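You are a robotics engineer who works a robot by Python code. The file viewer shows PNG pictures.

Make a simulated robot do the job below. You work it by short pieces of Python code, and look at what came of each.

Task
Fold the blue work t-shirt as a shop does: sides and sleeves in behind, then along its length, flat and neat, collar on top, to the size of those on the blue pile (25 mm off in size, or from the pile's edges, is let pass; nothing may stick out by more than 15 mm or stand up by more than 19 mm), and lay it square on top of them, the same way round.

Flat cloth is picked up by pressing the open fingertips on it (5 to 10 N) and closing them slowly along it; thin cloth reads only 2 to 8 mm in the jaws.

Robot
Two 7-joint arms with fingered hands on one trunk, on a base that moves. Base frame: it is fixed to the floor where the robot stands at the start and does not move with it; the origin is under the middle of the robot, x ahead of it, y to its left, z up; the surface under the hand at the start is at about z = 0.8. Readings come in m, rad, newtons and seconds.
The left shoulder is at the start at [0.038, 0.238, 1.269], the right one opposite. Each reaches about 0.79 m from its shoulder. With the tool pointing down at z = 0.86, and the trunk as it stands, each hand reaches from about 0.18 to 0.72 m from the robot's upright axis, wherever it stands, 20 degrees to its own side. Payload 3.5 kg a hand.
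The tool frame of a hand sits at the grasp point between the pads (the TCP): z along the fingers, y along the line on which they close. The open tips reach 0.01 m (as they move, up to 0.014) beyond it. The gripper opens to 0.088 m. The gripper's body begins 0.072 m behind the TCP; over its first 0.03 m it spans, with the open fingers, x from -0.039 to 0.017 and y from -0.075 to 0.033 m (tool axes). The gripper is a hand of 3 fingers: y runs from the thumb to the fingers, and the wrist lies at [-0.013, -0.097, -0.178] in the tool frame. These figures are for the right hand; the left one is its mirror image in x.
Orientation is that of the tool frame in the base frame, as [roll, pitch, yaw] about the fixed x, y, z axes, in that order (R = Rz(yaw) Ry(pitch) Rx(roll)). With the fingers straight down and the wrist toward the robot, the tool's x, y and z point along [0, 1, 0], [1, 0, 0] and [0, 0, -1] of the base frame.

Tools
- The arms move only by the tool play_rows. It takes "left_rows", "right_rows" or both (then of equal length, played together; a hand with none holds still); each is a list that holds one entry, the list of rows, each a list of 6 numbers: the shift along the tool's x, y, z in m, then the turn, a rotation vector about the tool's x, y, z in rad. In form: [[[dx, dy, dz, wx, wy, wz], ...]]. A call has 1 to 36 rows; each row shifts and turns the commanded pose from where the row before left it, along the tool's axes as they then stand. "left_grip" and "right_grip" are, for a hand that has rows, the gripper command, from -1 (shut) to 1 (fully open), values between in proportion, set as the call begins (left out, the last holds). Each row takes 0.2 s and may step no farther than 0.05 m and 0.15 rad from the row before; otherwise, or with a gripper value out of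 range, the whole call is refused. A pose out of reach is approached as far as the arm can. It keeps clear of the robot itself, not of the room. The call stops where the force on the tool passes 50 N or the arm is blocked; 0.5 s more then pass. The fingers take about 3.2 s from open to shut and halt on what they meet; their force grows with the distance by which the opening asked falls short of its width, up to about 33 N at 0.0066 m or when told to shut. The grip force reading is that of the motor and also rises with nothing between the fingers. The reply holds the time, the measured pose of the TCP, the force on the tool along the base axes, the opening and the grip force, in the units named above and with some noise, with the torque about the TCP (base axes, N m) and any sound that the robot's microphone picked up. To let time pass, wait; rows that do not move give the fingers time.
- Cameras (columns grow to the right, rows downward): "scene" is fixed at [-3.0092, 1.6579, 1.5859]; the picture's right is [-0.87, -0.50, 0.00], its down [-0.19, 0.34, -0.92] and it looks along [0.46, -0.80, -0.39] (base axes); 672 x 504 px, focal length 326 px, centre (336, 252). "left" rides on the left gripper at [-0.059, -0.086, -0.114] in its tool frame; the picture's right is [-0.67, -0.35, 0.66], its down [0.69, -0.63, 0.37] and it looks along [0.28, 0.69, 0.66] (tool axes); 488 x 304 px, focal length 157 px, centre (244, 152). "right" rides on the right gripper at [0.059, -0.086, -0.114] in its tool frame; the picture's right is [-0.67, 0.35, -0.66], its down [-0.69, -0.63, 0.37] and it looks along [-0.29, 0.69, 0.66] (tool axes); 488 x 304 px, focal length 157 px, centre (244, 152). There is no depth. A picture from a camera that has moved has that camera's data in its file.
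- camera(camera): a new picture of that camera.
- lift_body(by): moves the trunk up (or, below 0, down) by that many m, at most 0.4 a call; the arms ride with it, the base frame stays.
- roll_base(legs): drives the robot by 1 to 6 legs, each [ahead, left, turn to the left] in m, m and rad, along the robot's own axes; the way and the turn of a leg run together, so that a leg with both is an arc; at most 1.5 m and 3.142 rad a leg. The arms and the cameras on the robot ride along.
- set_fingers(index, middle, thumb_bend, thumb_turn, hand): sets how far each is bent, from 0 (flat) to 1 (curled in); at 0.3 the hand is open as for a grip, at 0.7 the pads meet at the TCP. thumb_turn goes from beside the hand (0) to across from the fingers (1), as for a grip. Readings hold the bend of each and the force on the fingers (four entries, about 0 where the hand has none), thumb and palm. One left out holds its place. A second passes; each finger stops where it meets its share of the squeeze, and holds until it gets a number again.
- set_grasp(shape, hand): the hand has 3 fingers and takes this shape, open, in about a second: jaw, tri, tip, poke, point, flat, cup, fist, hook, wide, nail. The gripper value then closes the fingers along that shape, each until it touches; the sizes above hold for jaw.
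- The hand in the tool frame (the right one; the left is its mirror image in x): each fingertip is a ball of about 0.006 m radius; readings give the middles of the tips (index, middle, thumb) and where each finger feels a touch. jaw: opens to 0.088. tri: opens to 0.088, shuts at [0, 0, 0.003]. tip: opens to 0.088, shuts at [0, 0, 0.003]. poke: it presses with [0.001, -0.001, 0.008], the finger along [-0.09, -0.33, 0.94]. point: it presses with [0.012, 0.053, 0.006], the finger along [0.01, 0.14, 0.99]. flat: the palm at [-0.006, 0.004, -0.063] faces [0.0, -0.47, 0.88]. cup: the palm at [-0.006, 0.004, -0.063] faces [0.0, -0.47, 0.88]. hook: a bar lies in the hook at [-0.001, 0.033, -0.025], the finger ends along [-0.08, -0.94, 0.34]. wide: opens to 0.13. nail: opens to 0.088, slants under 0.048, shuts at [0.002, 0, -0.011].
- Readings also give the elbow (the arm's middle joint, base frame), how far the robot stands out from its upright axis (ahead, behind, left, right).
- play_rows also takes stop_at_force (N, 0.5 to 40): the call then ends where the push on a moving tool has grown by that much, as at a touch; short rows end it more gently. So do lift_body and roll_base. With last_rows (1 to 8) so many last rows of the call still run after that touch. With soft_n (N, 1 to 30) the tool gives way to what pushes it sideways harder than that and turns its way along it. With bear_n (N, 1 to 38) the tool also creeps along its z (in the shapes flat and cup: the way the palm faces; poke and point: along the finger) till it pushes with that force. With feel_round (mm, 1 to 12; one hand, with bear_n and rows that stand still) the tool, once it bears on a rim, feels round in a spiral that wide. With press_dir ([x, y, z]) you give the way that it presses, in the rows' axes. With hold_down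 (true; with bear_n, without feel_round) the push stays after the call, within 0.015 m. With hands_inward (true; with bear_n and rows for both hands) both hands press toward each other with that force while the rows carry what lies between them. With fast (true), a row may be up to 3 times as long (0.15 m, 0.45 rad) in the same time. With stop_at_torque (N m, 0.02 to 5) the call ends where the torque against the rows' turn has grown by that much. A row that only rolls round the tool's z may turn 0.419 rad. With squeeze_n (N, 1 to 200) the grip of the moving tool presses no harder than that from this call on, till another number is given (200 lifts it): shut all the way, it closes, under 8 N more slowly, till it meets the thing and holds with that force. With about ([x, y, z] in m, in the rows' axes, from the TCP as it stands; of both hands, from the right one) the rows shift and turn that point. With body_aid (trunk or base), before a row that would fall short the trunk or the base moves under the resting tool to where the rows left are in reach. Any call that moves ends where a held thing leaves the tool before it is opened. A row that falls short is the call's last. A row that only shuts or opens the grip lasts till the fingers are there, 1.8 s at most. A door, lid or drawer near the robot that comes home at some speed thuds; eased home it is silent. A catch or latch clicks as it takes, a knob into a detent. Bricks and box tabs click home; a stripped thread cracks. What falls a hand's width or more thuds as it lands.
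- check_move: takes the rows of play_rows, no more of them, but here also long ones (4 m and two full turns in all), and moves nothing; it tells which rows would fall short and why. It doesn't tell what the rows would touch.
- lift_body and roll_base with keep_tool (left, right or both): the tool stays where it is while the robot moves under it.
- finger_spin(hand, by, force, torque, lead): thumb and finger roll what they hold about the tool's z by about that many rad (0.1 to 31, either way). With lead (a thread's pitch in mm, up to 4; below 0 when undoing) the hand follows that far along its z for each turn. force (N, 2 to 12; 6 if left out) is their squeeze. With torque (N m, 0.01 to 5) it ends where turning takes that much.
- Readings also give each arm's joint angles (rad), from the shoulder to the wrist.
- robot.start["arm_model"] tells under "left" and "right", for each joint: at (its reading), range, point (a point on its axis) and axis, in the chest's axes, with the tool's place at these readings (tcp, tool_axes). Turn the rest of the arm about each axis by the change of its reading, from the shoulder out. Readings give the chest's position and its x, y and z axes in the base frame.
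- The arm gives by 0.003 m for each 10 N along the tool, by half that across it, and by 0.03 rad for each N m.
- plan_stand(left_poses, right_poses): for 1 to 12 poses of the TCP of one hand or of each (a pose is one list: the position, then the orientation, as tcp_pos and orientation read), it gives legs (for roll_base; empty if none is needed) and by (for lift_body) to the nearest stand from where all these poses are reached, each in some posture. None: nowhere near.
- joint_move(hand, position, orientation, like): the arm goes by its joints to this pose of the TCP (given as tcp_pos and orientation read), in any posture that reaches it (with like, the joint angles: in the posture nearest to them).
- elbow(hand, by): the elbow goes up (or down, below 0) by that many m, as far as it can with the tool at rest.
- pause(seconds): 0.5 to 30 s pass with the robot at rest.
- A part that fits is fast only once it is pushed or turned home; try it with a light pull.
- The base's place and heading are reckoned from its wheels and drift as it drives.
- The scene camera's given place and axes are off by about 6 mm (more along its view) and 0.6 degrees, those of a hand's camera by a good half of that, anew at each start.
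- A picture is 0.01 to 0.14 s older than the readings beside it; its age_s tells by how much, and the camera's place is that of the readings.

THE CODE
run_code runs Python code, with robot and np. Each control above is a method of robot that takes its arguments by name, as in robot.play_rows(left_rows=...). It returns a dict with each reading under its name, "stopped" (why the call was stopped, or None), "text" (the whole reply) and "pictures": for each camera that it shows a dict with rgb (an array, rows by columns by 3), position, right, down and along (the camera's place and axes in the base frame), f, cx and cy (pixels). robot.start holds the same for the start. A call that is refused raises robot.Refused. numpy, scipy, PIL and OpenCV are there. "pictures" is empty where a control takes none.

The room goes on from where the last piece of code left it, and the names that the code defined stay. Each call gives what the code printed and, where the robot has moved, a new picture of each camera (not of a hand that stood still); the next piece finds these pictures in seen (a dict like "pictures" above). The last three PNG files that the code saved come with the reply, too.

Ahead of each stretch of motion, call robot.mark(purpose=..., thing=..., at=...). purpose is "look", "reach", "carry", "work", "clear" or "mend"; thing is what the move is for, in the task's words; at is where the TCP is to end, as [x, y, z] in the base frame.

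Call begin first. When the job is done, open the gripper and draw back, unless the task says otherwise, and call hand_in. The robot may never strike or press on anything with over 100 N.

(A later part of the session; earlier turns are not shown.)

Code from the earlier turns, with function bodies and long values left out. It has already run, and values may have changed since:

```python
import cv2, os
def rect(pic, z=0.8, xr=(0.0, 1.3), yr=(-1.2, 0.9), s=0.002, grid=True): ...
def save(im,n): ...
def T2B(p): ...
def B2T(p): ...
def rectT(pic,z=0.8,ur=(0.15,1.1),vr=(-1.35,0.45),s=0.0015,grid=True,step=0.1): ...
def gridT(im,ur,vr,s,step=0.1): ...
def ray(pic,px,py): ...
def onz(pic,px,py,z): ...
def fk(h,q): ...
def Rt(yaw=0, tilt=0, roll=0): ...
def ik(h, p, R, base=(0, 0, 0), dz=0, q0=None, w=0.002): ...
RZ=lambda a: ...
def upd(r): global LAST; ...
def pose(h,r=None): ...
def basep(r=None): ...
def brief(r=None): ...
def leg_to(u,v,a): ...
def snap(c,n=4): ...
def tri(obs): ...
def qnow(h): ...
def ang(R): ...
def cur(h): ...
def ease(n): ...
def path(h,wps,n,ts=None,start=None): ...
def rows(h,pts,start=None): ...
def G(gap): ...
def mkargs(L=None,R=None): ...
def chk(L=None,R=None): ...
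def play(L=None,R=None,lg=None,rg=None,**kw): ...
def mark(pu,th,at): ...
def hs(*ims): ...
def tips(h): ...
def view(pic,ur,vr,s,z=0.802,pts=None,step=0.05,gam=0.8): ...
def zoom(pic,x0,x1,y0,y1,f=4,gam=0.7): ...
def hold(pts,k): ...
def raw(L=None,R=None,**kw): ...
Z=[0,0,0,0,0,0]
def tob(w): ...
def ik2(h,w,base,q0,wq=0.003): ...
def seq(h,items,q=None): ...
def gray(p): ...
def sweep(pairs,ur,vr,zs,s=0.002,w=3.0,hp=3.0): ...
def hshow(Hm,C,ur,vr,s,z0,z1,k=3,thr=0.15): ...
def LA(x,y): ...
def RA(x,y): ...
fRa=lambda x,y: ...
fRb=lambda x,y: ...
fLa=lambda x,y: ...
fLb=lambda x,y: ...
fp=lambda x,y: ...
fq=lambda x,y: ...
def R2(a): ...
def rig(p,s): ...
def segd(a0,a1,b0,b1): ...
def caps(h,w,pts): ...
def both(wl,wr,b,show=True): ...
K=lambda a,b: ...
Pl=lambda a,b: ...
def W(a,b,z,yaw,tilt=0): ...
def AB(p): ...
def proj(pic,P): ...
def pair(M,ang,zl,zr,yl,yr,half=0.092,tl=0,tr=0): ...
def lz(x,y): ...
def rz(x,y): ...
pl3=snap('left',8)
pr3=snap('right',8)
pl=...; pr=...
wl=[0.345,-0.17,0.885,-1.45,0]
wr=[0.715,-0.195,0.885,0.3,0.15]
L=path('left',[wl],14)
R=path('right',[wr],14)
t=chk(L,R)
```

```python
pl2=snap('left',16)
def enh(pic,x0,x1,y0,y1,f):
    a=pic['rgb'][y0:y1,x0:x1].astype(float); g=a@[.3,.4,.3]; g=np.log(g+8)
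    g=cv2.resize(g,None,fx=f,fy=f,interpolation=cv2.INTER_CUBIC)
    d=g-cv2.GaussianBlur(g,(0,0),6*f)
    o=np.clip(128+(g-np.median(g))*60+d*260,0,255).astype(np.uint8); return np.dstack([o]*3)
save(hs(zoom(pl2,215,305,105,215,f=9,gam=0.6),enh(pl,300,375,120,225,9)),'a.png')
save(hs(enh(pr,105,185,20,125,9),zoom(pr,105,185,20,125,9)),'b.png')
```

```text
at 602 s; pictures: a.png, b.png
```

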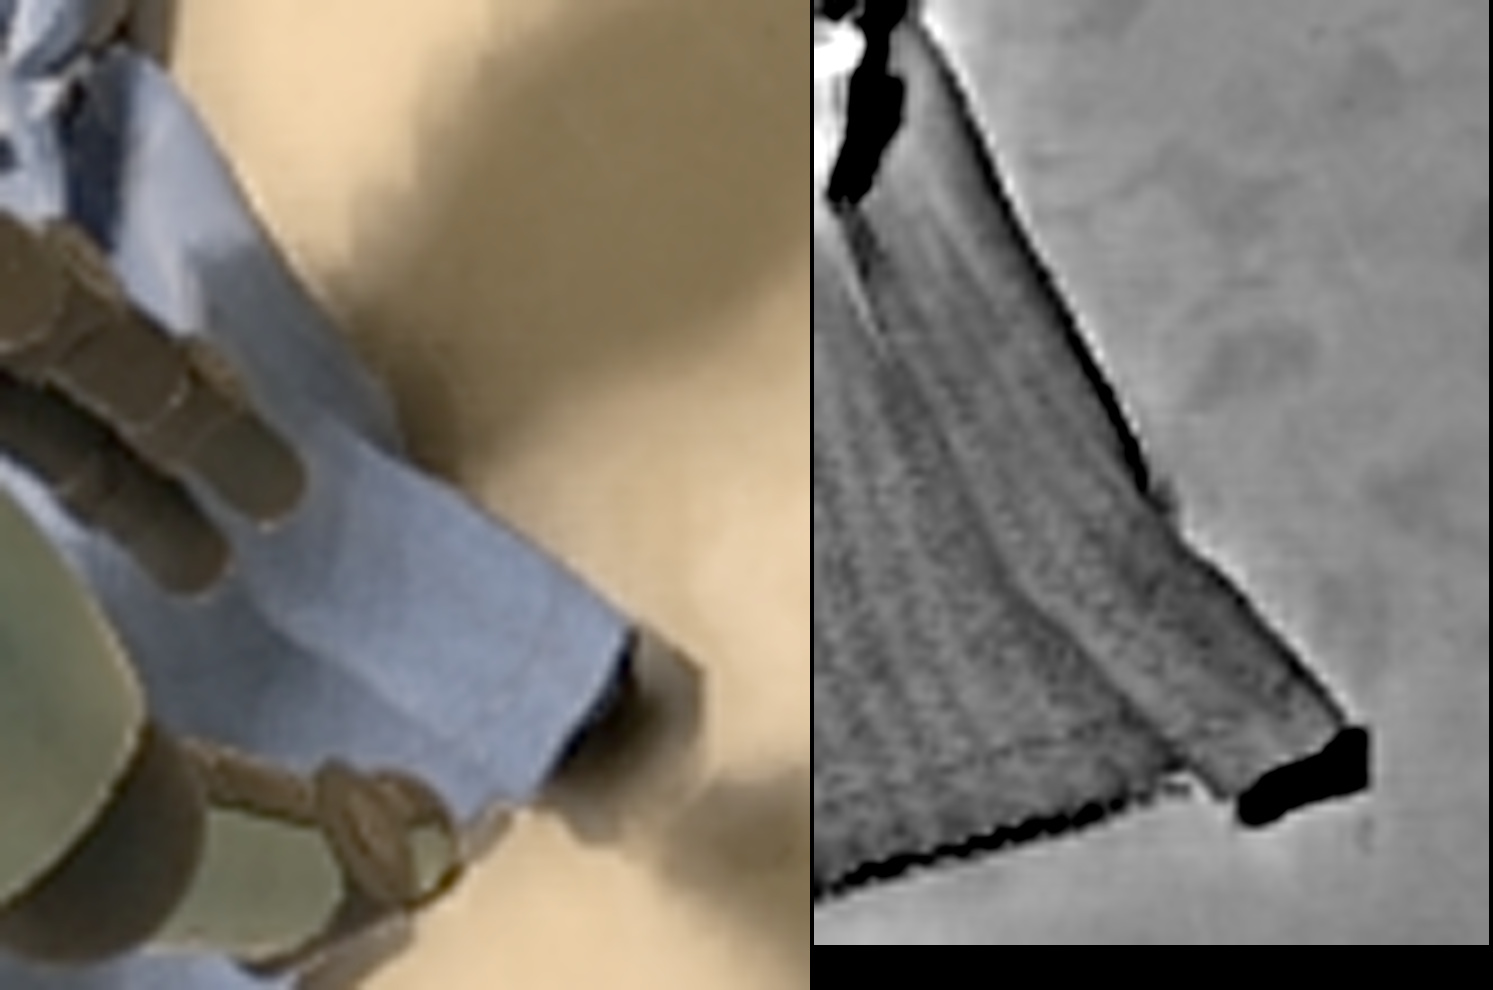

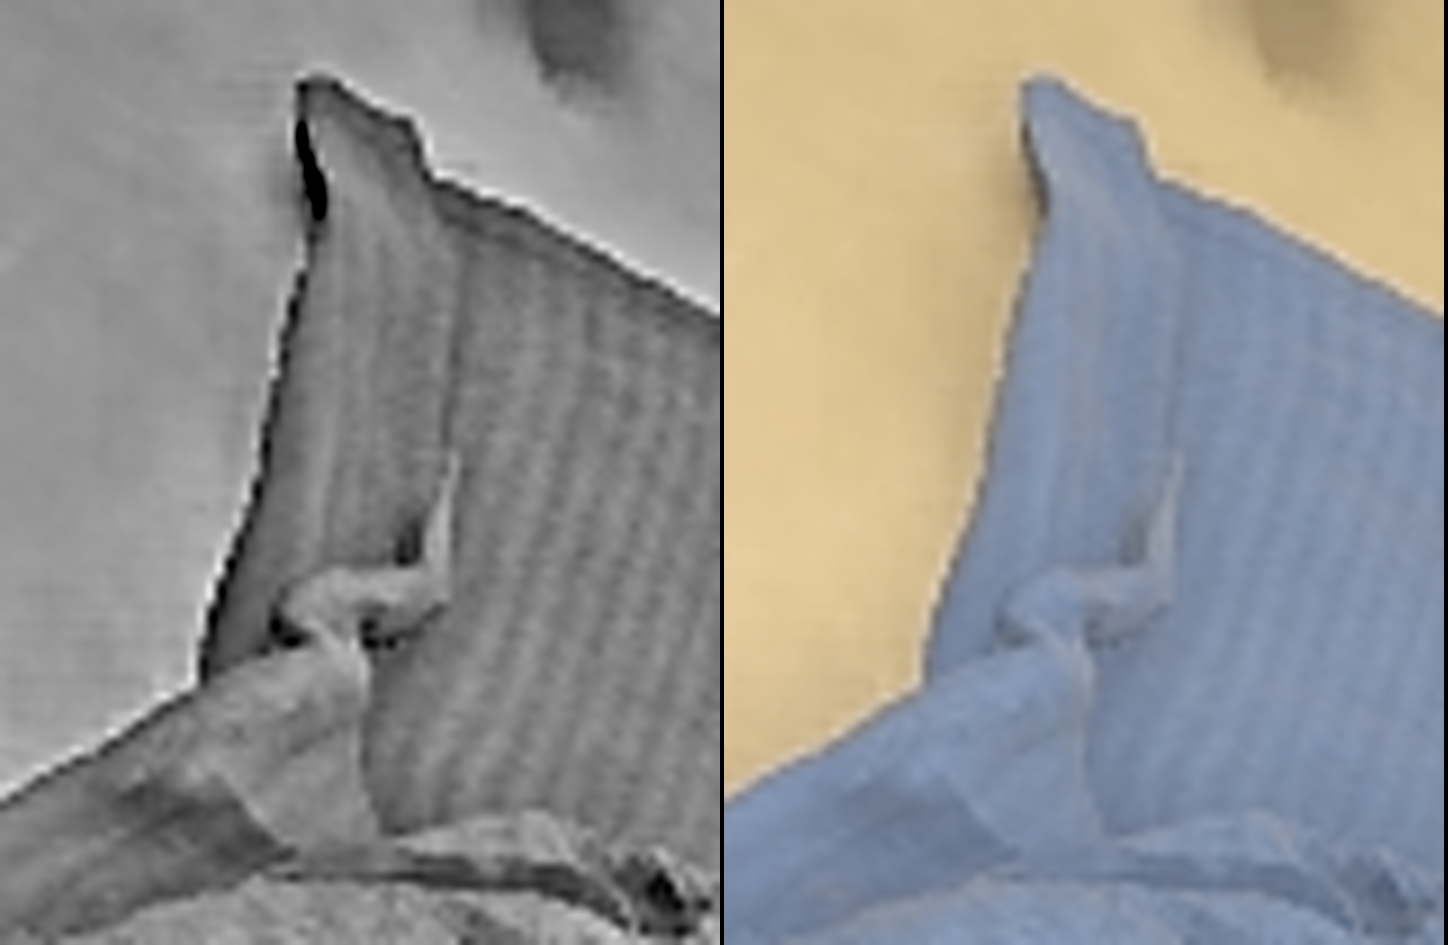

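```python
mark('mend','hem of the blue work t-shirt',[0.72,-0.2,0.81])
L=path('left',[[0.398,-0.177,0.84,-1.5,0]],7); R=path('right',[[0.718,-0.200,0.8145,0.2,0.06]],7)
t=chk(L,R)
if 'short' not in t:
    play(L,R)
    raw(None,[[0,0,.001,0,0,0]]*2+[Z]*4,bear_n=6.5)
    raw(None,[Z]*9,right_grip=-1,bear_n=6.5,squeeze_n=16)
    c=cur('right')
    L=path('left',[[0.398,-0.177,0.8165,-1.5,0]],4); R=path('right',[[c[0],c[1],0.82,0.2,0.06]],4)
    play(L,R)
    L=path('left',[[0.34,-0.179,0.8175,-1.5,0],[0.272,-0.181,0.8175,-1.5,0]],9)
    play(L,None)
    pl2=snap('left',8); pr2=snap('right',8)
    save(hs(zoom(pl2,120,400,60,304,f=3,gam=0.5),zoom(pr2,60,300,100,304,f=4,gam=0.6)),'a.png')
```

```text
left_rows max step 0.014 0.01
right_rows max step 0.014 0.027
every row is in reach
left fingertips at the last pose, as now bent (base frame): [[0.441, -0.049, 0.836], [0.454, -0.043, 0.837], [0.425, -0.002, 0.837]]
right fingertips at the last pose, as now bent (base frame): [[0.76, 0.083, 0.813], [0.768, 0.071, 0.813], [0.722, 0.053, 0.81]]
t 603.9 stopped None base [ 0.005 -0.103  0.008] chest z 1.1807
left [ 0.3987 -0.177   0.8399] roll,tilt,yaw [-0.004  0.002 -1.503] F [-2.7 -0.5  0.5] gap 0.036 gf 0.1 ff [0.1, 0.0, 0.0, 0.1, 0.0, 0.0] elb [0.259 0.162 0.955] q [0.766, 0.239, -0.81, 1.674, 1.367, -1.52, 0.042]
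right [ 0.72   -0.1997  0.8139] roll,tilt,yaw [0.    0.065 0.199] F [-0.9 -0.1  1.9] gap 0.036 gf 0.0 ff [0.0, 0.0, 0.1, 0.0, 0.0, 0.0] elb [ 0.347 -0.297  1.077] q [1.265, 0.161, -0.703, 0.307, 0.93, -0.714, 0.384]
t 604.8 stopped None base [ 0.005 -0.103  0.008] chest z 1.1809
left [ 0.3983 -0.1767  0.8399] roll,tilt,yaw [-0.004  0.002 -1.503] F [-2.7 -0.5  0.1] gap 0.036 gf 0.1 ff [0.0, 0.0, 0.0, 0.0, 0.0, 0.1] elb [0.259 0.161 0.955] q [0.766, 0.239, -0.808, 1.672, 1.367, -1.52, 0.04]
right [ 0.7184 -0.1993  0.8123] roll,tilt,yaw [0.    0.058 0.196] F [ 1.1 -0.2  6.5] gap 0.0354 gf 0.0 ff [0.0, 0.0, 0.0, 0.0, 0.0, 0.0] elb [ 0.348 -0.287  1.083] q [1.293, 0.131, -0.689, 0.223, 0.953, -0.686, 0.33]
t 608.4 stopped None base [ 0.005 -0.103  0.008] chest z 1.1808
left [ 0.3983 -0.1767  0.8401] roll,tilt,yaw [-0.002  0.002 -1.503] F [-2.8 -0.6  0.5] gap 0.036 gf 0.0 ff [0.0, 0.1, 0.1, 0.0, 0.0, 0.1] elb [0.259 0.161 0.955] q [0.766, 0.239, -0.808, 1.672, 1.367, -1.52, 0.04]
right [ 0.718  -0.1987  0.8126] roll,tilt,yaw [0.    0.056 0.196] F [-1.1  0.6  6.7] gap 0.0 gf 15.6 ff [0.0, 0.0, 0.1, 0.0, 0.0, 0.1] elb [ 0.348 -0.289  1.082] q [1.288, 0.138, -0.693, 0.244, 0.946, -0.696, 0.347]
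t 609.7 stopped None base [ 0.005 -0.103  0.008] chest z 1.1808
left [ 0.3987 -0.1776  0.8164] roll,tilt,yaw [-0.004  0.002 -1.503] F [-1.   0.2  1.1] gap 0.036 gf 0.1 ff [0.0, 0.0, 0.1, 0.0, 0.0, 0.0] elb [0.251 0.16  0.948] q [0.735, 0.225, -0.822, 1.623, 1.325, -1.464, -0.028]
right [ 0.7179 -0.2001  0.8173] roll,tilt,yaw [0.    0.063 0.194] F [ 0.5  0.2 -0.1] gap 0.0 gf 16.1 ff [0.0, 0.0, 0.0, 0.0, 0.0, 0.1] elb [ 0.345 -0.311  1.069] q [1.229, 0.199, -0.714, 0.424, 0.894, -0.777, 0.478]
t 611.9 stopped None base [ 0.005 -0.103  0.008] chest z 1.181
left [ 0.272  -0.1817  0.8166] roll,tilt,yaw [ 0.005 -0.    -1.494] F [-0.6  0.3  0.3] gap 0.036 gf 0.0 ff [0.1, 0.1, 0.0, 0.0, 0.1, 0.0] elb [0.19  0.177 0.912] q [0.52, 0.253, -1.004, 2.019, 1.087, -1.574, 0.291]
right [ 0.7174 -0.2002  0.8174] roll,tilt,yaw [0.    0.063 0.194] F [0.7 0.2 0. ] gap 0.0 gf 16.6 ff [0.0, 0.0, 0.0, 0.1, 0.0, 0.1] elb [ 0.345 -0.311  1.069] q [1.23, 0.195, -0.712, 0.417, 0.897, -0.773, 0.471]
at 612 s; pictures: scene, right, left, a.png
```

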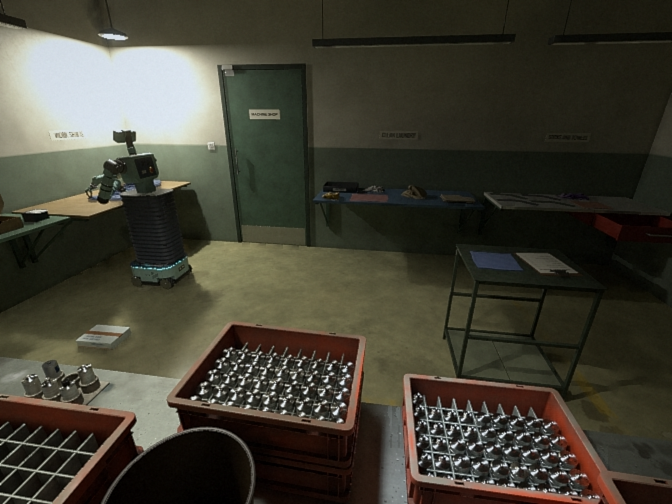

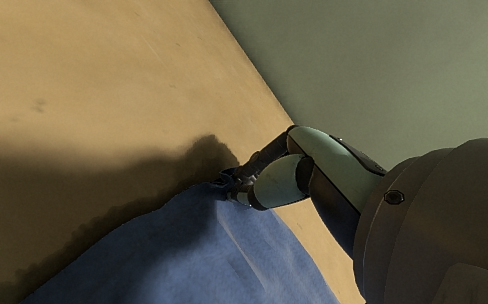

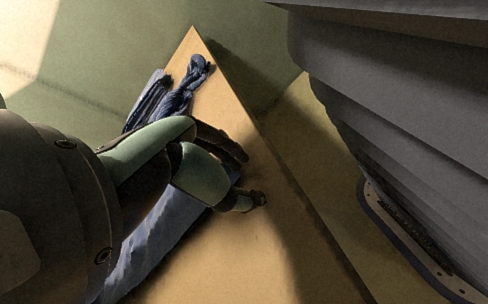

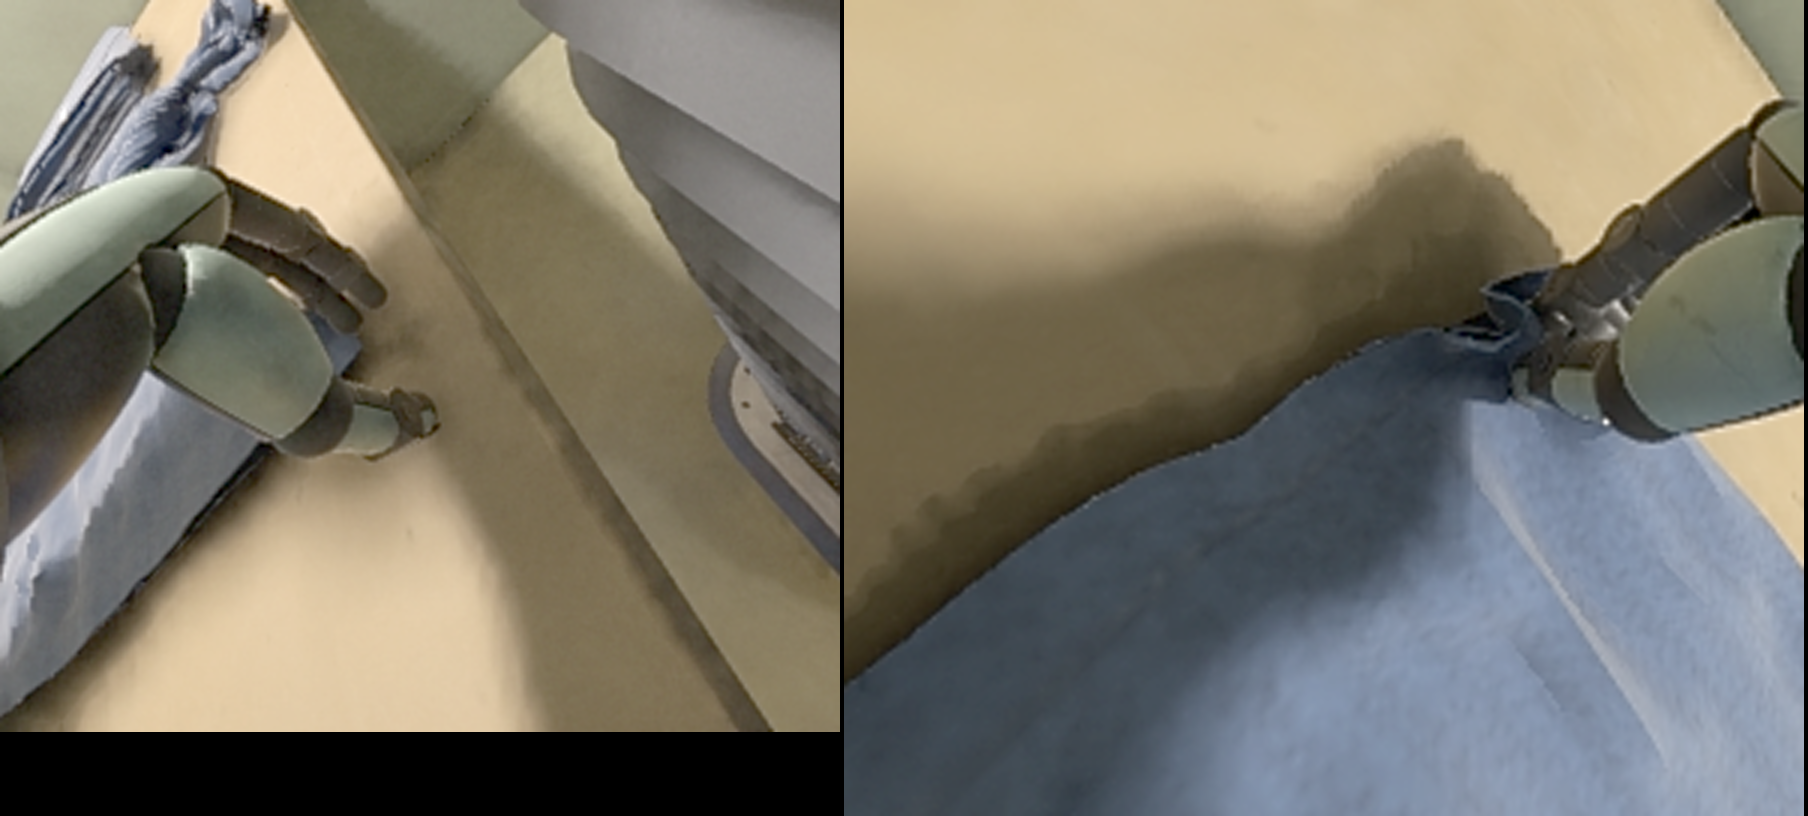

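```python
L=path('left',[[0.28,-0.185,0.85,-1.45,0],[0.315,-0.195,0.865,-1.3,0]],6)
play(L,None)
pl2=snap('left',10)
save(hs(zoom(pl2,170,370,40,260,f=4,gam=0.5),view(pl2,(0.25,0.47),(-0.38,-0.12),0.0003,z=0.806,pts=tips('left'),gam=0.6)),'a.png')
```

```text
t 613.6 stopped None base [ 0.005 -0.103  0.008] chest z 1.1806
left [ 0.3146 -0.1954  0.8652] roll,tilt,yaw [ 0.003 -0.004 -1.304] F [-1.8  0.4  0.5] gap 0.036 gf 0.1 ff [0.0, 0.0, 0.0, 0.0, 0.0, 0.1] elb [0.233 0.158 0.934] q [0.677, 0.213, -0.951, 2.012, 1.119, -1.689, 0.59]
right [ 0.7177 -0.2001  0.8173] roll,tilt,yaw [0.    0.063 0.194] F [ 0.6 -1.7  1.5] gap 0.0 gf 15.9 ff [0.0, 0.0, 0.0, 0.0, 0.0, 0.0] elb [ 0.345 -0.312  1.068] q [1.229, 0.199, -0.714, 0.428, 0.894, -0.778, 0.48]
at 614 s; pictures: scene, left, a.png
```

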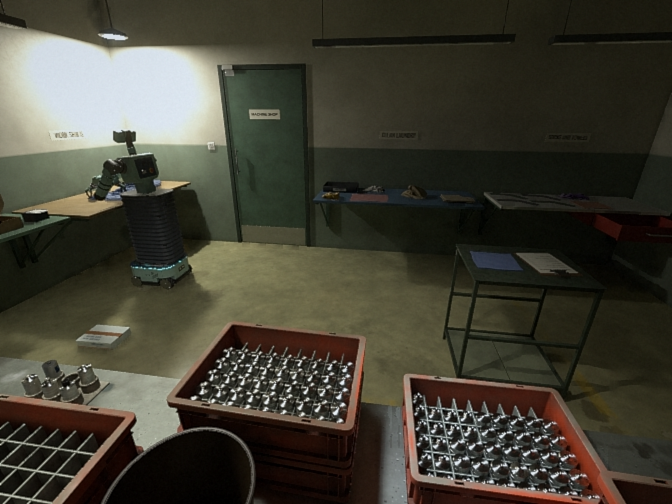

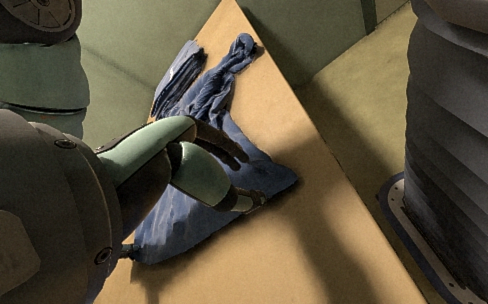

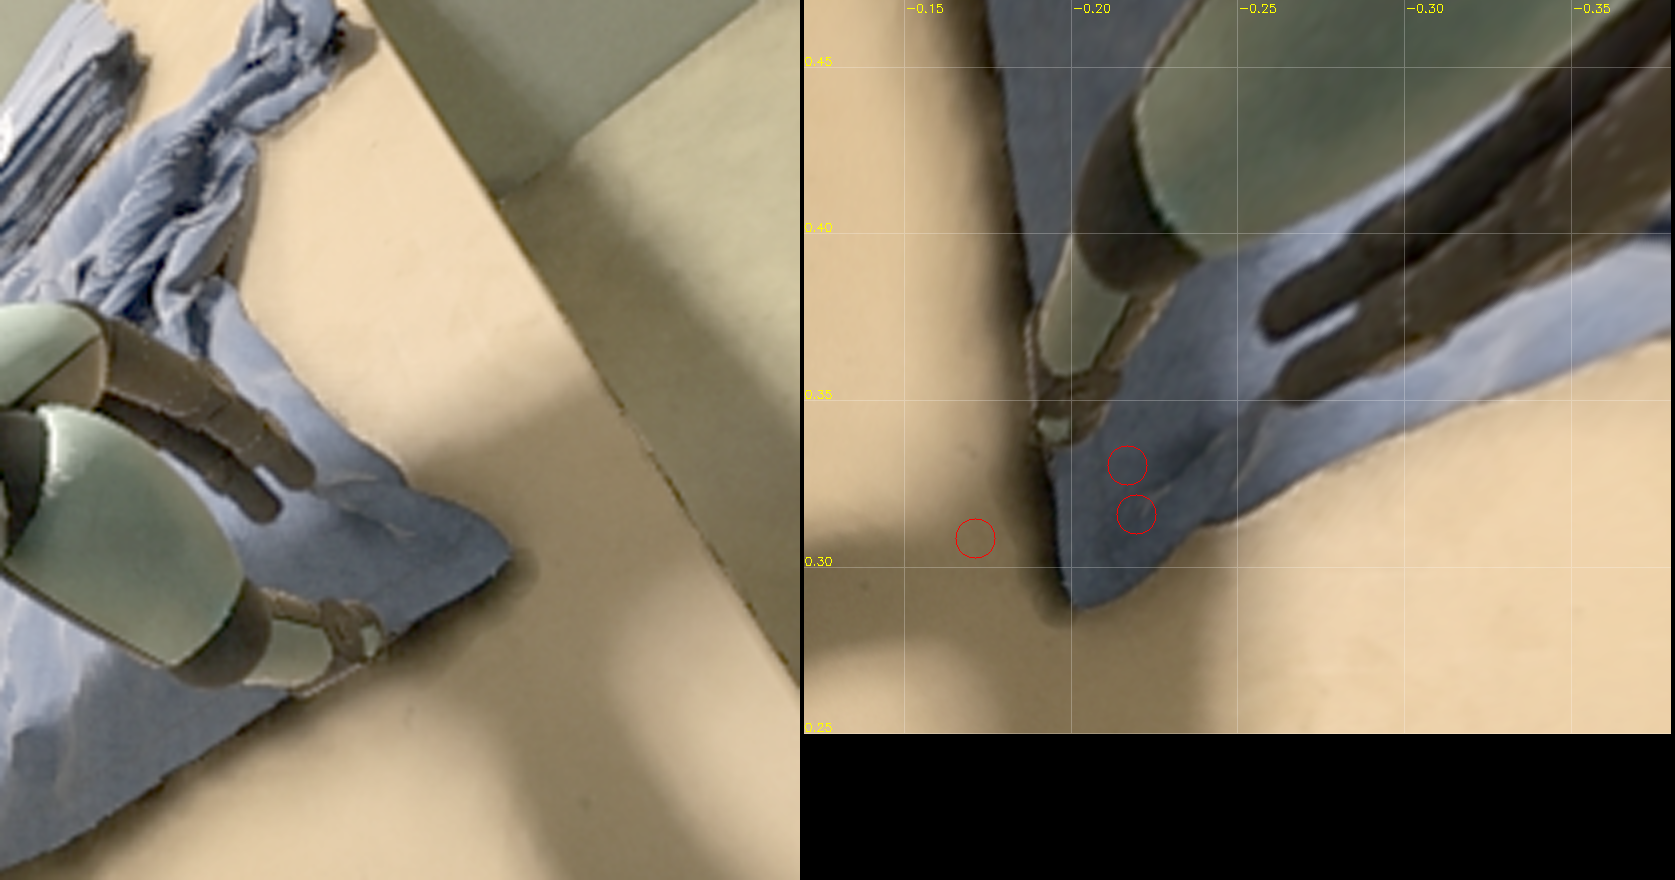

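```python
mark('mend','hem of the blue work t-shirt',[0.313,-0.219,0.812])
play(path('left',[[0.313,-0.219,0.814,-1.3,-0.03]],5),None,lg=0.03)
raw([[0,0,.001,0,0,0]]*2+[Z]*4,None,bear_n=6.5)
raw([Z]*8,None,left_grip=-1,bear_n=6.5,squeeze_n=16)
L=path('left',[[0.315,-0.222,0.86,-1.3,0],[0.312,-0.25,1.0,-1.3,0],[0.315,-0.26,1.05,-1.3,0,0.1]],12); R=path('right',[[0.716,-0.203,0.86,0.2,0.08],[0.72,-0.245,1.0,0.25,0.2],[0.725,-0.26,1.05,0.3,0.25]],12)
t=chk(L,R)
if 'short' not in t:
    mark('mend','blue work t-shirt',[0.315,-0.6,1.5])
    play(L,R)
    pl2=snap('left',4); pr2=snap('right',4); ps=snap('scene',4)
    save(zoom(ps,50,170,140,230,f=10),'b.png')
```

```text
t 614.9 stopped None base [ 0.005 -0.103  0.008] chest z 1.1807
left [ 0.3132 -0.219   0.814 ] roll,tilt,yaw [-0.007 -0.025 -1.302] F [1.5 1.5 0.3] gap 0.0296 gf 0.0 ff [0.1, 0.0, 0.0, 0.1, 0.0, 0.0] elb [0.231 0.146 0.933] q [0.684, 0.18, -1.059, 1.838, 0.998, -1.492, 0.518]
right [ 0.7177 -0.2002  0.8172] roll,tilt,yaw [0.    0.063 0.194] F [-0.4 -1.8  1.3] gap 0.0 gf 16.1 ff [0.0, 0.0, 0.1, 0.0, 0.1, 0.0] elb [ 0.345 -0.311  1.068] q [1.229, 0.199, -0.714, 0.424, 0.895, -0.777, 0.476]
t 616.3 stopped None base [ 0.005 -0.103  0.008] chest z 1.1807
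left [ 0.313  -0.2192  0.8133] roll,tilt,yaw [-0.004 -0.02  -1.302] F [2.  0.4 6.1] gap 0.0281 gf 0.1 ff [0.1, 0.0, 0.1, 0.1, 0.0, 0.0] elb [0.23  0.147 0.932] q [0.681, 0.18, -1.061, 1.84, 0.99, -1.482, 0.513]
right [ 0.7175 -0.2001  0.8173] roll,tilt,yaw [0.    0.063 0.194] F [-0.3 -1.7  1.3] gap 0.0 gf 16.3 ff [0.0, 0.1, 0.1, 0.0, 0.1, 0.0] elb [ 0.345 -0.311  1.068] q [1.229, 0.197, -0.714, 0.424, 0.895, -0.777, 0.476]
t 619.7 stopped None base [ 0.005 -0.103  0.008] chest z 1.1807
left [ 0.3124 -0.2191  0.8132] roll,tilt,yaw [-0.005 -0.023 -1.304] F [ 1.  -0.1  6.2] gap 0.0 gf 15.9 ff [0.0, 0.0, 0.0, 0.1, 0.0, 0.1] elb [0.23  0.146 0.932] q [0.682, 0.18, -1.061, 1.838, 0.993, -1.487, 0.515]
right [ 0.7174 -0.2001  0.8175] roll,tilt,yaw [0.    0.063 0.194] F [-0.1 -1.8  1.3] gap 0.0 gf 15.9 ff [0.0, 0.0, 0.1, 0.1, 0.1, 0.1] elb [ 0.345 -0.311  1.069] q [1.229, 0.197, -0.712, 0.422, 0.895, -0.777, 0.476]
left_rows max step 0.03 0.034
right_rows max step 0.028 0.027
every row is in reach
left fingertips at the last pose, as now bent (base frame): [[0.385, -0.139, 1.042], [0.397, -0.13, 1.044], [0.383, -0.125, 1.043]]
right fingertips at the last pose, as now bent (base frame): [[0.768, 0.017, 1.048], [0.778, 0.008, 1.048], [0.763, 0.005, 1.045]]
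t 623.3 stopped None base [ 0.005 -0.103  0.008] chest z 1.1814
left [ 0.3156 -0.2608  1.0467] roll,tilt,yaw [ 0.101 -0.002 -1.293] F [-0.3 -0.2 -1.7] gap 0.0 gf 16.1 ff [0.1, 0.0, 0.0, 0.0, 0.0, 0.0] elb [0.359 0.09  1.131] q [1.463, 0.202, -0.997, 1.976, 1.538, -1.758, 1.131]
right [ 0.7241 -0.2608  1.0508] roll,tilt,yaw [-0.002  0.248  0.303] F [-1.  -1.2  0.2] gap 0.0 gf 16.1 ff [0.1, 0.0, 0.0, 0.1, 0.1, 0.0] elb [ 0.346 -0.43   1.112] q [1.23, 0.604, -0.524, 1.15, 1.141, -1.267, 0.595]
at 623 s; pictures: scene, right, left, b.png
```

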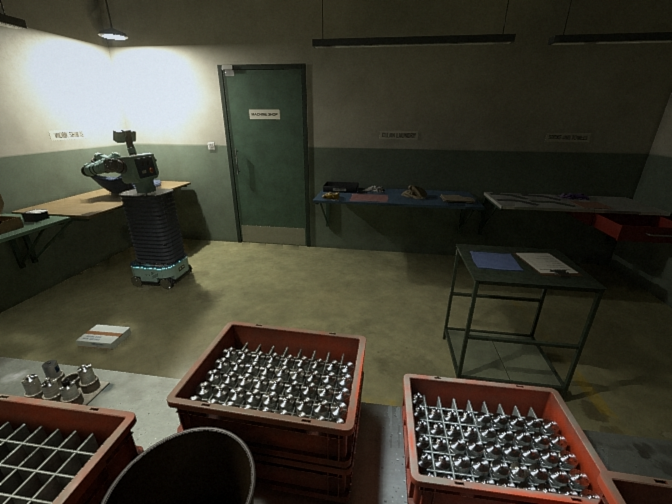

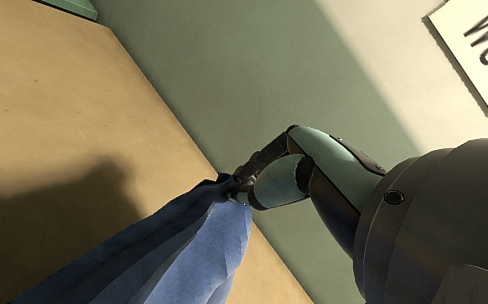

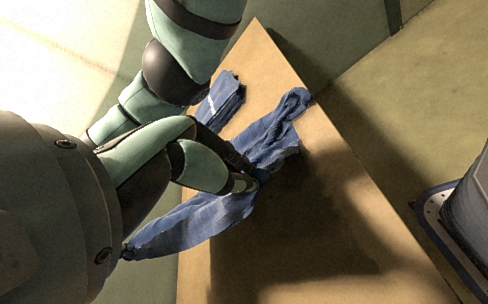

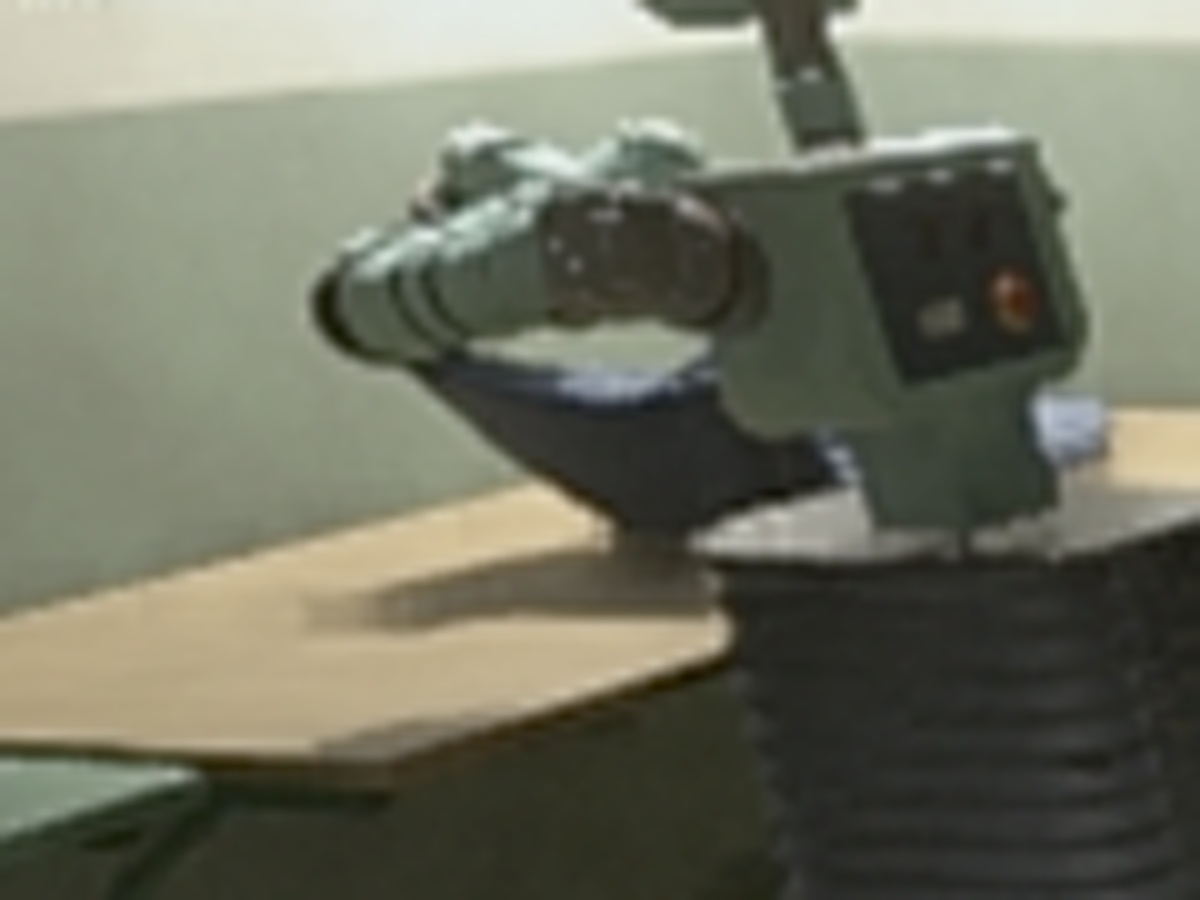

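```python
upd(robot.lift_body(by=0.3)); brief()
cl,cr=cur('left'),cur('right')
wl=[0.335,-0.25,1.54,-1.3,0,0.35]; wr=[0.752,-0.25,1.54,0.3,0.55,0]
L=path('left',[wl],10); R=path('right',[wr],10)
t=chk(L,R)
if 'short' not in t:
    play(L,R)
    pl2=snap('left',4); pr2=snap('right',4); ps=snap('scene',6)
    save(zoom(ps,40,170,90,230,f=8,gam=0.6),'b.png')
```

```text
t 626.5 stopped None base [ 0.005 -0.103  0.008] chest z 1.3797
left [ 0.3157 -0.261   1.2429] roll,tilt,yaw [ 0.105 -0.004 -1.295] F [-1.1 -0.3 -0.9] gap 0.0 gf 16.0 ff [0.0, 0.1, 0.0, 0.0, 0.0, 0.0] elb [0.335 0.113 1.424] q [1.635, 0.344, -1.257, 1.897, 1.536, -1.279, 1.011]
right [ 0.7245 -0.2605  1.2469] roll,tilt,yaw [-0.002  0.255  0.303] F [-1.   0.5  0.2] gap 0.0 gf 15.9 ff [0.1, 0.0, 0.1, 0.0, 0.0, 0.0] elb [ 0.325 -0.389  1.321] q [1.197, 0.435, -0.389, 0.878, 1.044, -1.19, 0.379]
left_rows max step 0.04 0.033
right_rows max step 0.04 0.04
right hand would fall short: row 9, 10 (row 9: the arm would meet the other arm; short by 0.02 m and 0.017 rad; no clear posture reaches the last pose from here; it does with the base 0.1 m ahead and 0.0 to the left; it does with the tool turned by [0.314, -0.419, 0.0] rad about the base axes; with body_aid the robot looks for a place from which the rows are in reach)
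left fingertips at the last pose, as now bent (base frame): [[0.4, -0.121, 1.535], [0.412, -0.112, 1.541], [0.399, -0.107, 1.538]]
right fingertips at the last pose, as now bent (base frame): [[0.791, 0.038, 1.54], [0.801, 0.028, 1.54], [0.788, 0.027, 1.534]]
at 627 s; pictures: scene, right, left
```

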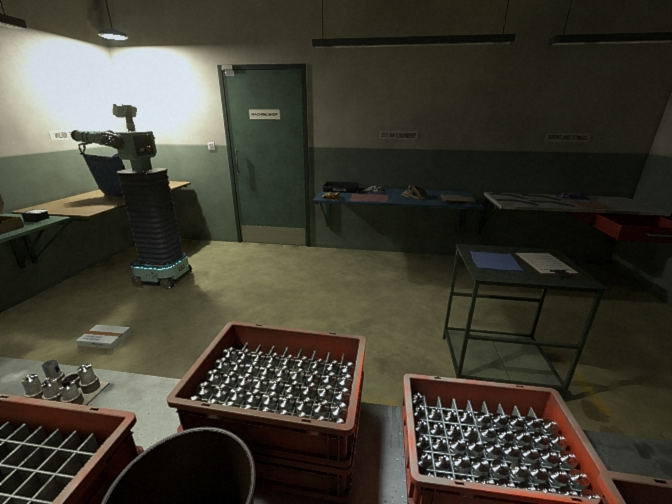

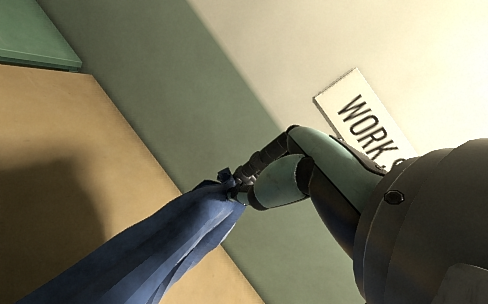

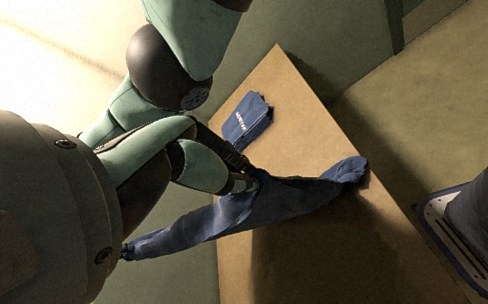

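```python
for dv in (-0.18,-0.14,-0.10):
    wl=[0.335,dv,1.54,-1.3,0,0.35]; wr=[0.752,dv,1.54,0.4,0.55,0]
    L=path('left',[wl],11); R=path('right',[wr],11)
    t=chk(L,R)
    if 'short' not in t: break
if 'short' not in t:
    play(L,R)
    pl2=snap('left',4); pr2=snap('right',4); ps=snap('scene',6)
    save(zoom(ps,40,170,90,230,f=8,gam=0.6),'b.png')
```

```text
left_rows max step 0.038 0.03
right_rows max step 0.038 0.039
right hand would fall short: row 9, 10, 11 (row 9: the arm is stretched; short by 0.024 m and 0.017 rad; no clear posture reaches the last pose from here; it does with the base 0.1 m ahead and 0.0 to the left; with body_aid the robot looks for a place from which the rows are in reach)
left fingertips at the last pose, as now bent (base frame): [[0.376, -0.055, 1.535], [0.387, -0.047, 1.541], [0.374, -0.042, 1.538]]
right fingertips at the last pose, as now bent (base frame): [[0.765, 0.103, 1.539], [0.777, 0.094, 1.539], [0.764, 0.092, 1.534]]
left_rows max step 0.04 0.03
right_rows max step 0.04 0.039
right hand would fall short: row 8, 9, 10, 11 (row 8: the arm is stretched; short by 0.013 m and 0.017 rad; no clear posture reaches the last pose from here; it does with the base 0.1 m ahead and 0.0 to the left; with body_aid the robot looks for a place from which the rows are in reach)
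left fingertips at the last pose, as now bent (base frame): [[0.362, -0.018, 1.535], [0.373, -0.009, 1.541], [0.36, -0.004, 1.538]]
right fingertips at the last pose, as now bent (base frame): [[0.751, 0.14, 1.539], [0.762, 0.132, 1.539], [0.75, 0.129, 1.534]]
left_rows max step 0.042 0.03
right_rows max step 0.042 0.039
right hand would fall short: row 8, 9, 10, 11 (row 8: the arm is stretched; short by 0.034 m and 0.035 rad; no clear posture reaches the last pose from here; it does with the base 0.1 m ahead and 0.0 to the left; with body_aid the robot looks for a place from which the rows are in reach)
left fingertips at the last pose, as now bent (base frame): [[0.348, 0.02, 1.535], [0.359, 0.028, 1.54], [0.346, 0.033, 1.538]]
right fingertips at the last pose, as now bent (base frame): [[0.737, 0.178, 1.539], [0.748, 0.169, 1.539], [0.736, 0.167, 1.534]]
at 627 s; pictures: scene
```

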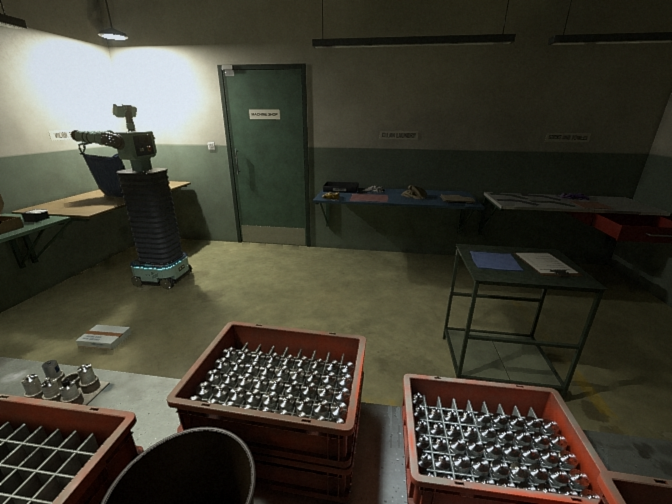

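```python
for u,tl in ((0.752,0.9),(0.74,0.9),(0.73,1.0)):
    wl=[u-0.415,-0.20,1.53,-1.3,0,0.45]; wr=[u,-0.20,1.53,0.25,tl,0]
    L=path('left',[wl],11); R=path('right',[wr],11)
    t=chk(L,R)
    if 'short' not in t: break
if 'short' not in t:
    play(L,R)
    pl2=snap('left',4); pr2=snap('right',4); ps=snap('scene',6)
    save(zoom(ps,40,170,90,230,f=8,gam=0.6),'b.png')
```

```text
left_rows max step 0.037 0.043
right_rows max step 0.036 0.081
every row is in reach
left fingertips at the last pose, as now bent (base frame): [[0.385, -0.073, 1.525], [0.396, -0.065, 1.532], [0.383, -0.06, 1.528]]
right fingertips at the last pose, as now bent (base frame): [[0.774, 0.085, 1.53], [0.783, 0.074, 1.531], [0.773, 0.075, 1.522]]
t 630.3 stopped None base [ 0.005 -0.103  0.008] chest z 1.3797
left [ 0.337  -0.1993  1.5311] roll,tilt,yaw [ 0.443 -0.003 -1.301] F [-2.   1.7 -2.6] gap 0.0 gf 15.8 ff [0.0, 0.0, 0.1, 0.0, 0.1, 0.1] elb [0.263 0.147 1.604] q [2.178, 0.621, -1.012, 1.658, 2.178, -1.641, 0.735]
right [ 0.752  -0.1996  1.5315] roll,tilt,yaw [-0.002  0.899  0.251] F [-0.3  0.9 -0.4] gap 0.0 gf 15.5 ff [0.0, 0.0, 0.0, 0.0, 0.0, 0.0] elb [ 0.339 -0.357  1.409] q [1.492, 0.415, -0.325, 0.911, 0.67, -0.84, 0.525]
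at 634 s; pictures: scene, right, left, b.png
```

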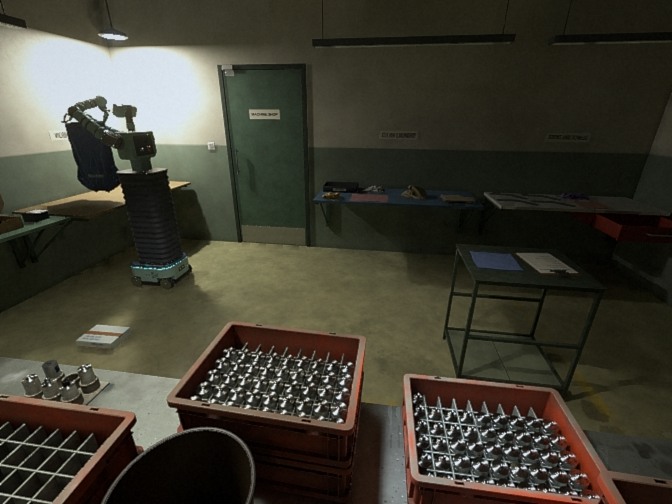

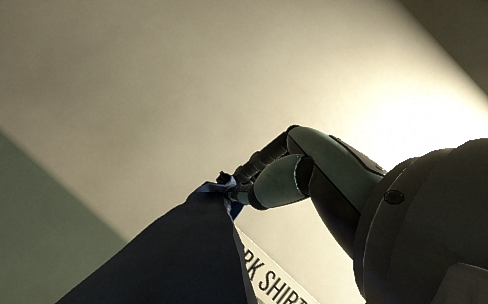

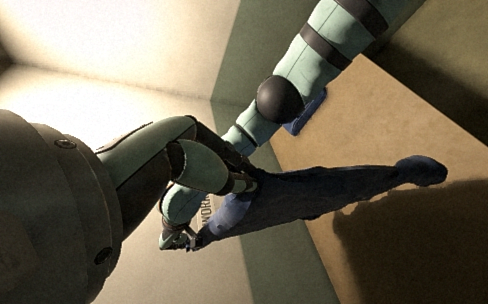

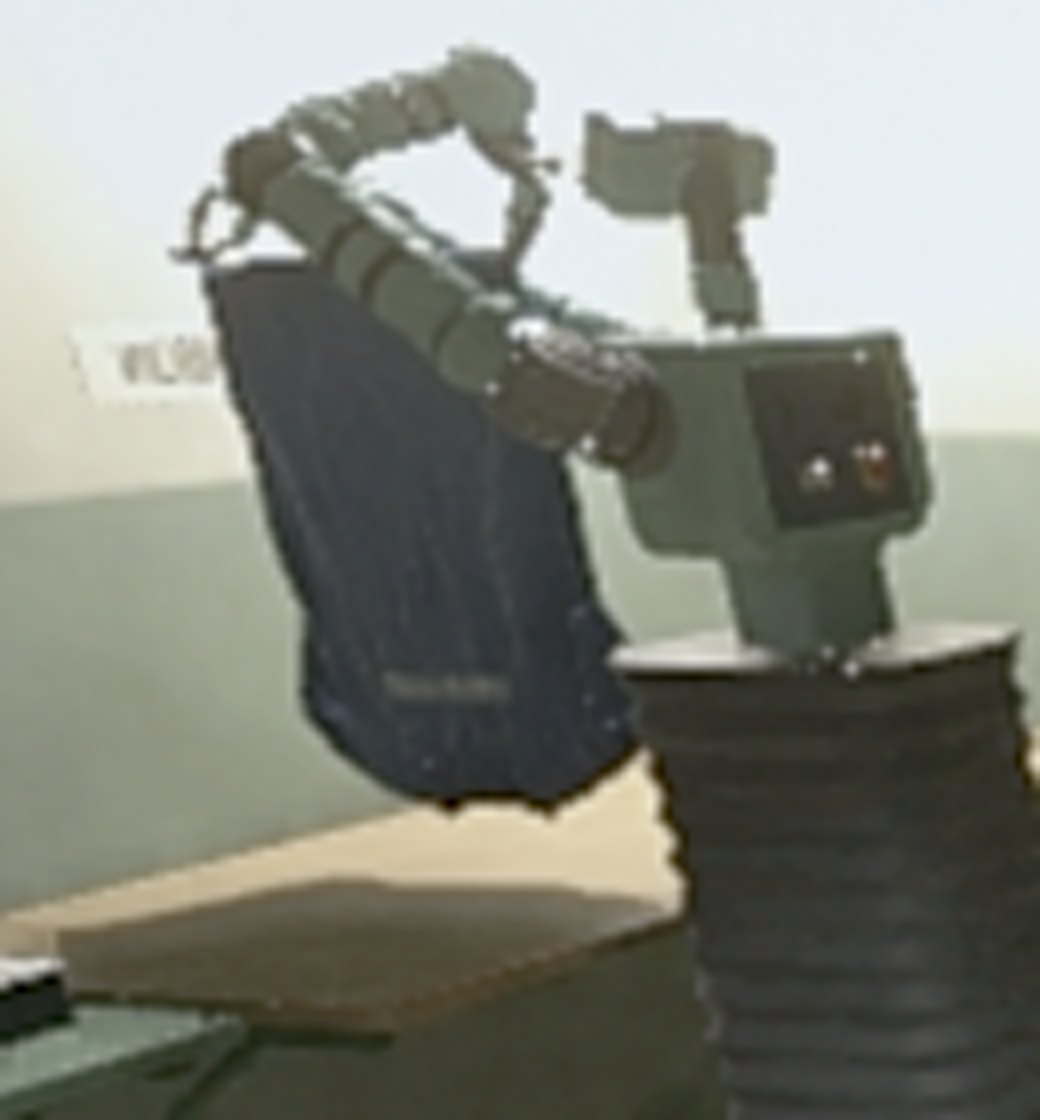

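```python
mark('mend','blue work t-shirt',[0.30,0.09,0.83])
upd(robot.roll_base(legs=[leg_to(0.005,-0.52,0)])); brief()
pl2=snap('left',8); ps=snap('scene',8)
save(hs(zoom(ps,70,190,110,220,f=8,gam=0.55),zoom(pl2,230,470,40,260,f=4,gam=0.5)),'b.png')
```

```text
t 637.5 stopped None base [ 0.001 -0.518  0.003] chest z 1.3797
left [ 0.335  -0.6223  1.5308] roll,tilt,yaw [ 0.443 -0.005 -1.308] F [-0.7  2.7 -2.1] gap 0.0 gf 15.4 ff [0.0, 0.0, 0.1, 0.0, 0.0, 0.0] elb [ 0.263 -0.272  1.604] q [2.178, 0.62, -1.012, 1.656, 2.178, -1.641, 0.735]
right [ 0.7497 -0.6259  1.5312] roll,tilt,yaw [0.002 0.899 0.243] F [-0.5  1.2  0.4] gap 0.0 gf 16.0 ff [0.1, 0.0, 0.0, 0.1, 0.0, 0.1] elb [ 0.336 -0.778  1.409] q [1.491, 0.417, -0.325, 0.915, 0.672, -0.841, 0.524]
at 644 s; pictures: scene, right, left, b.png
```

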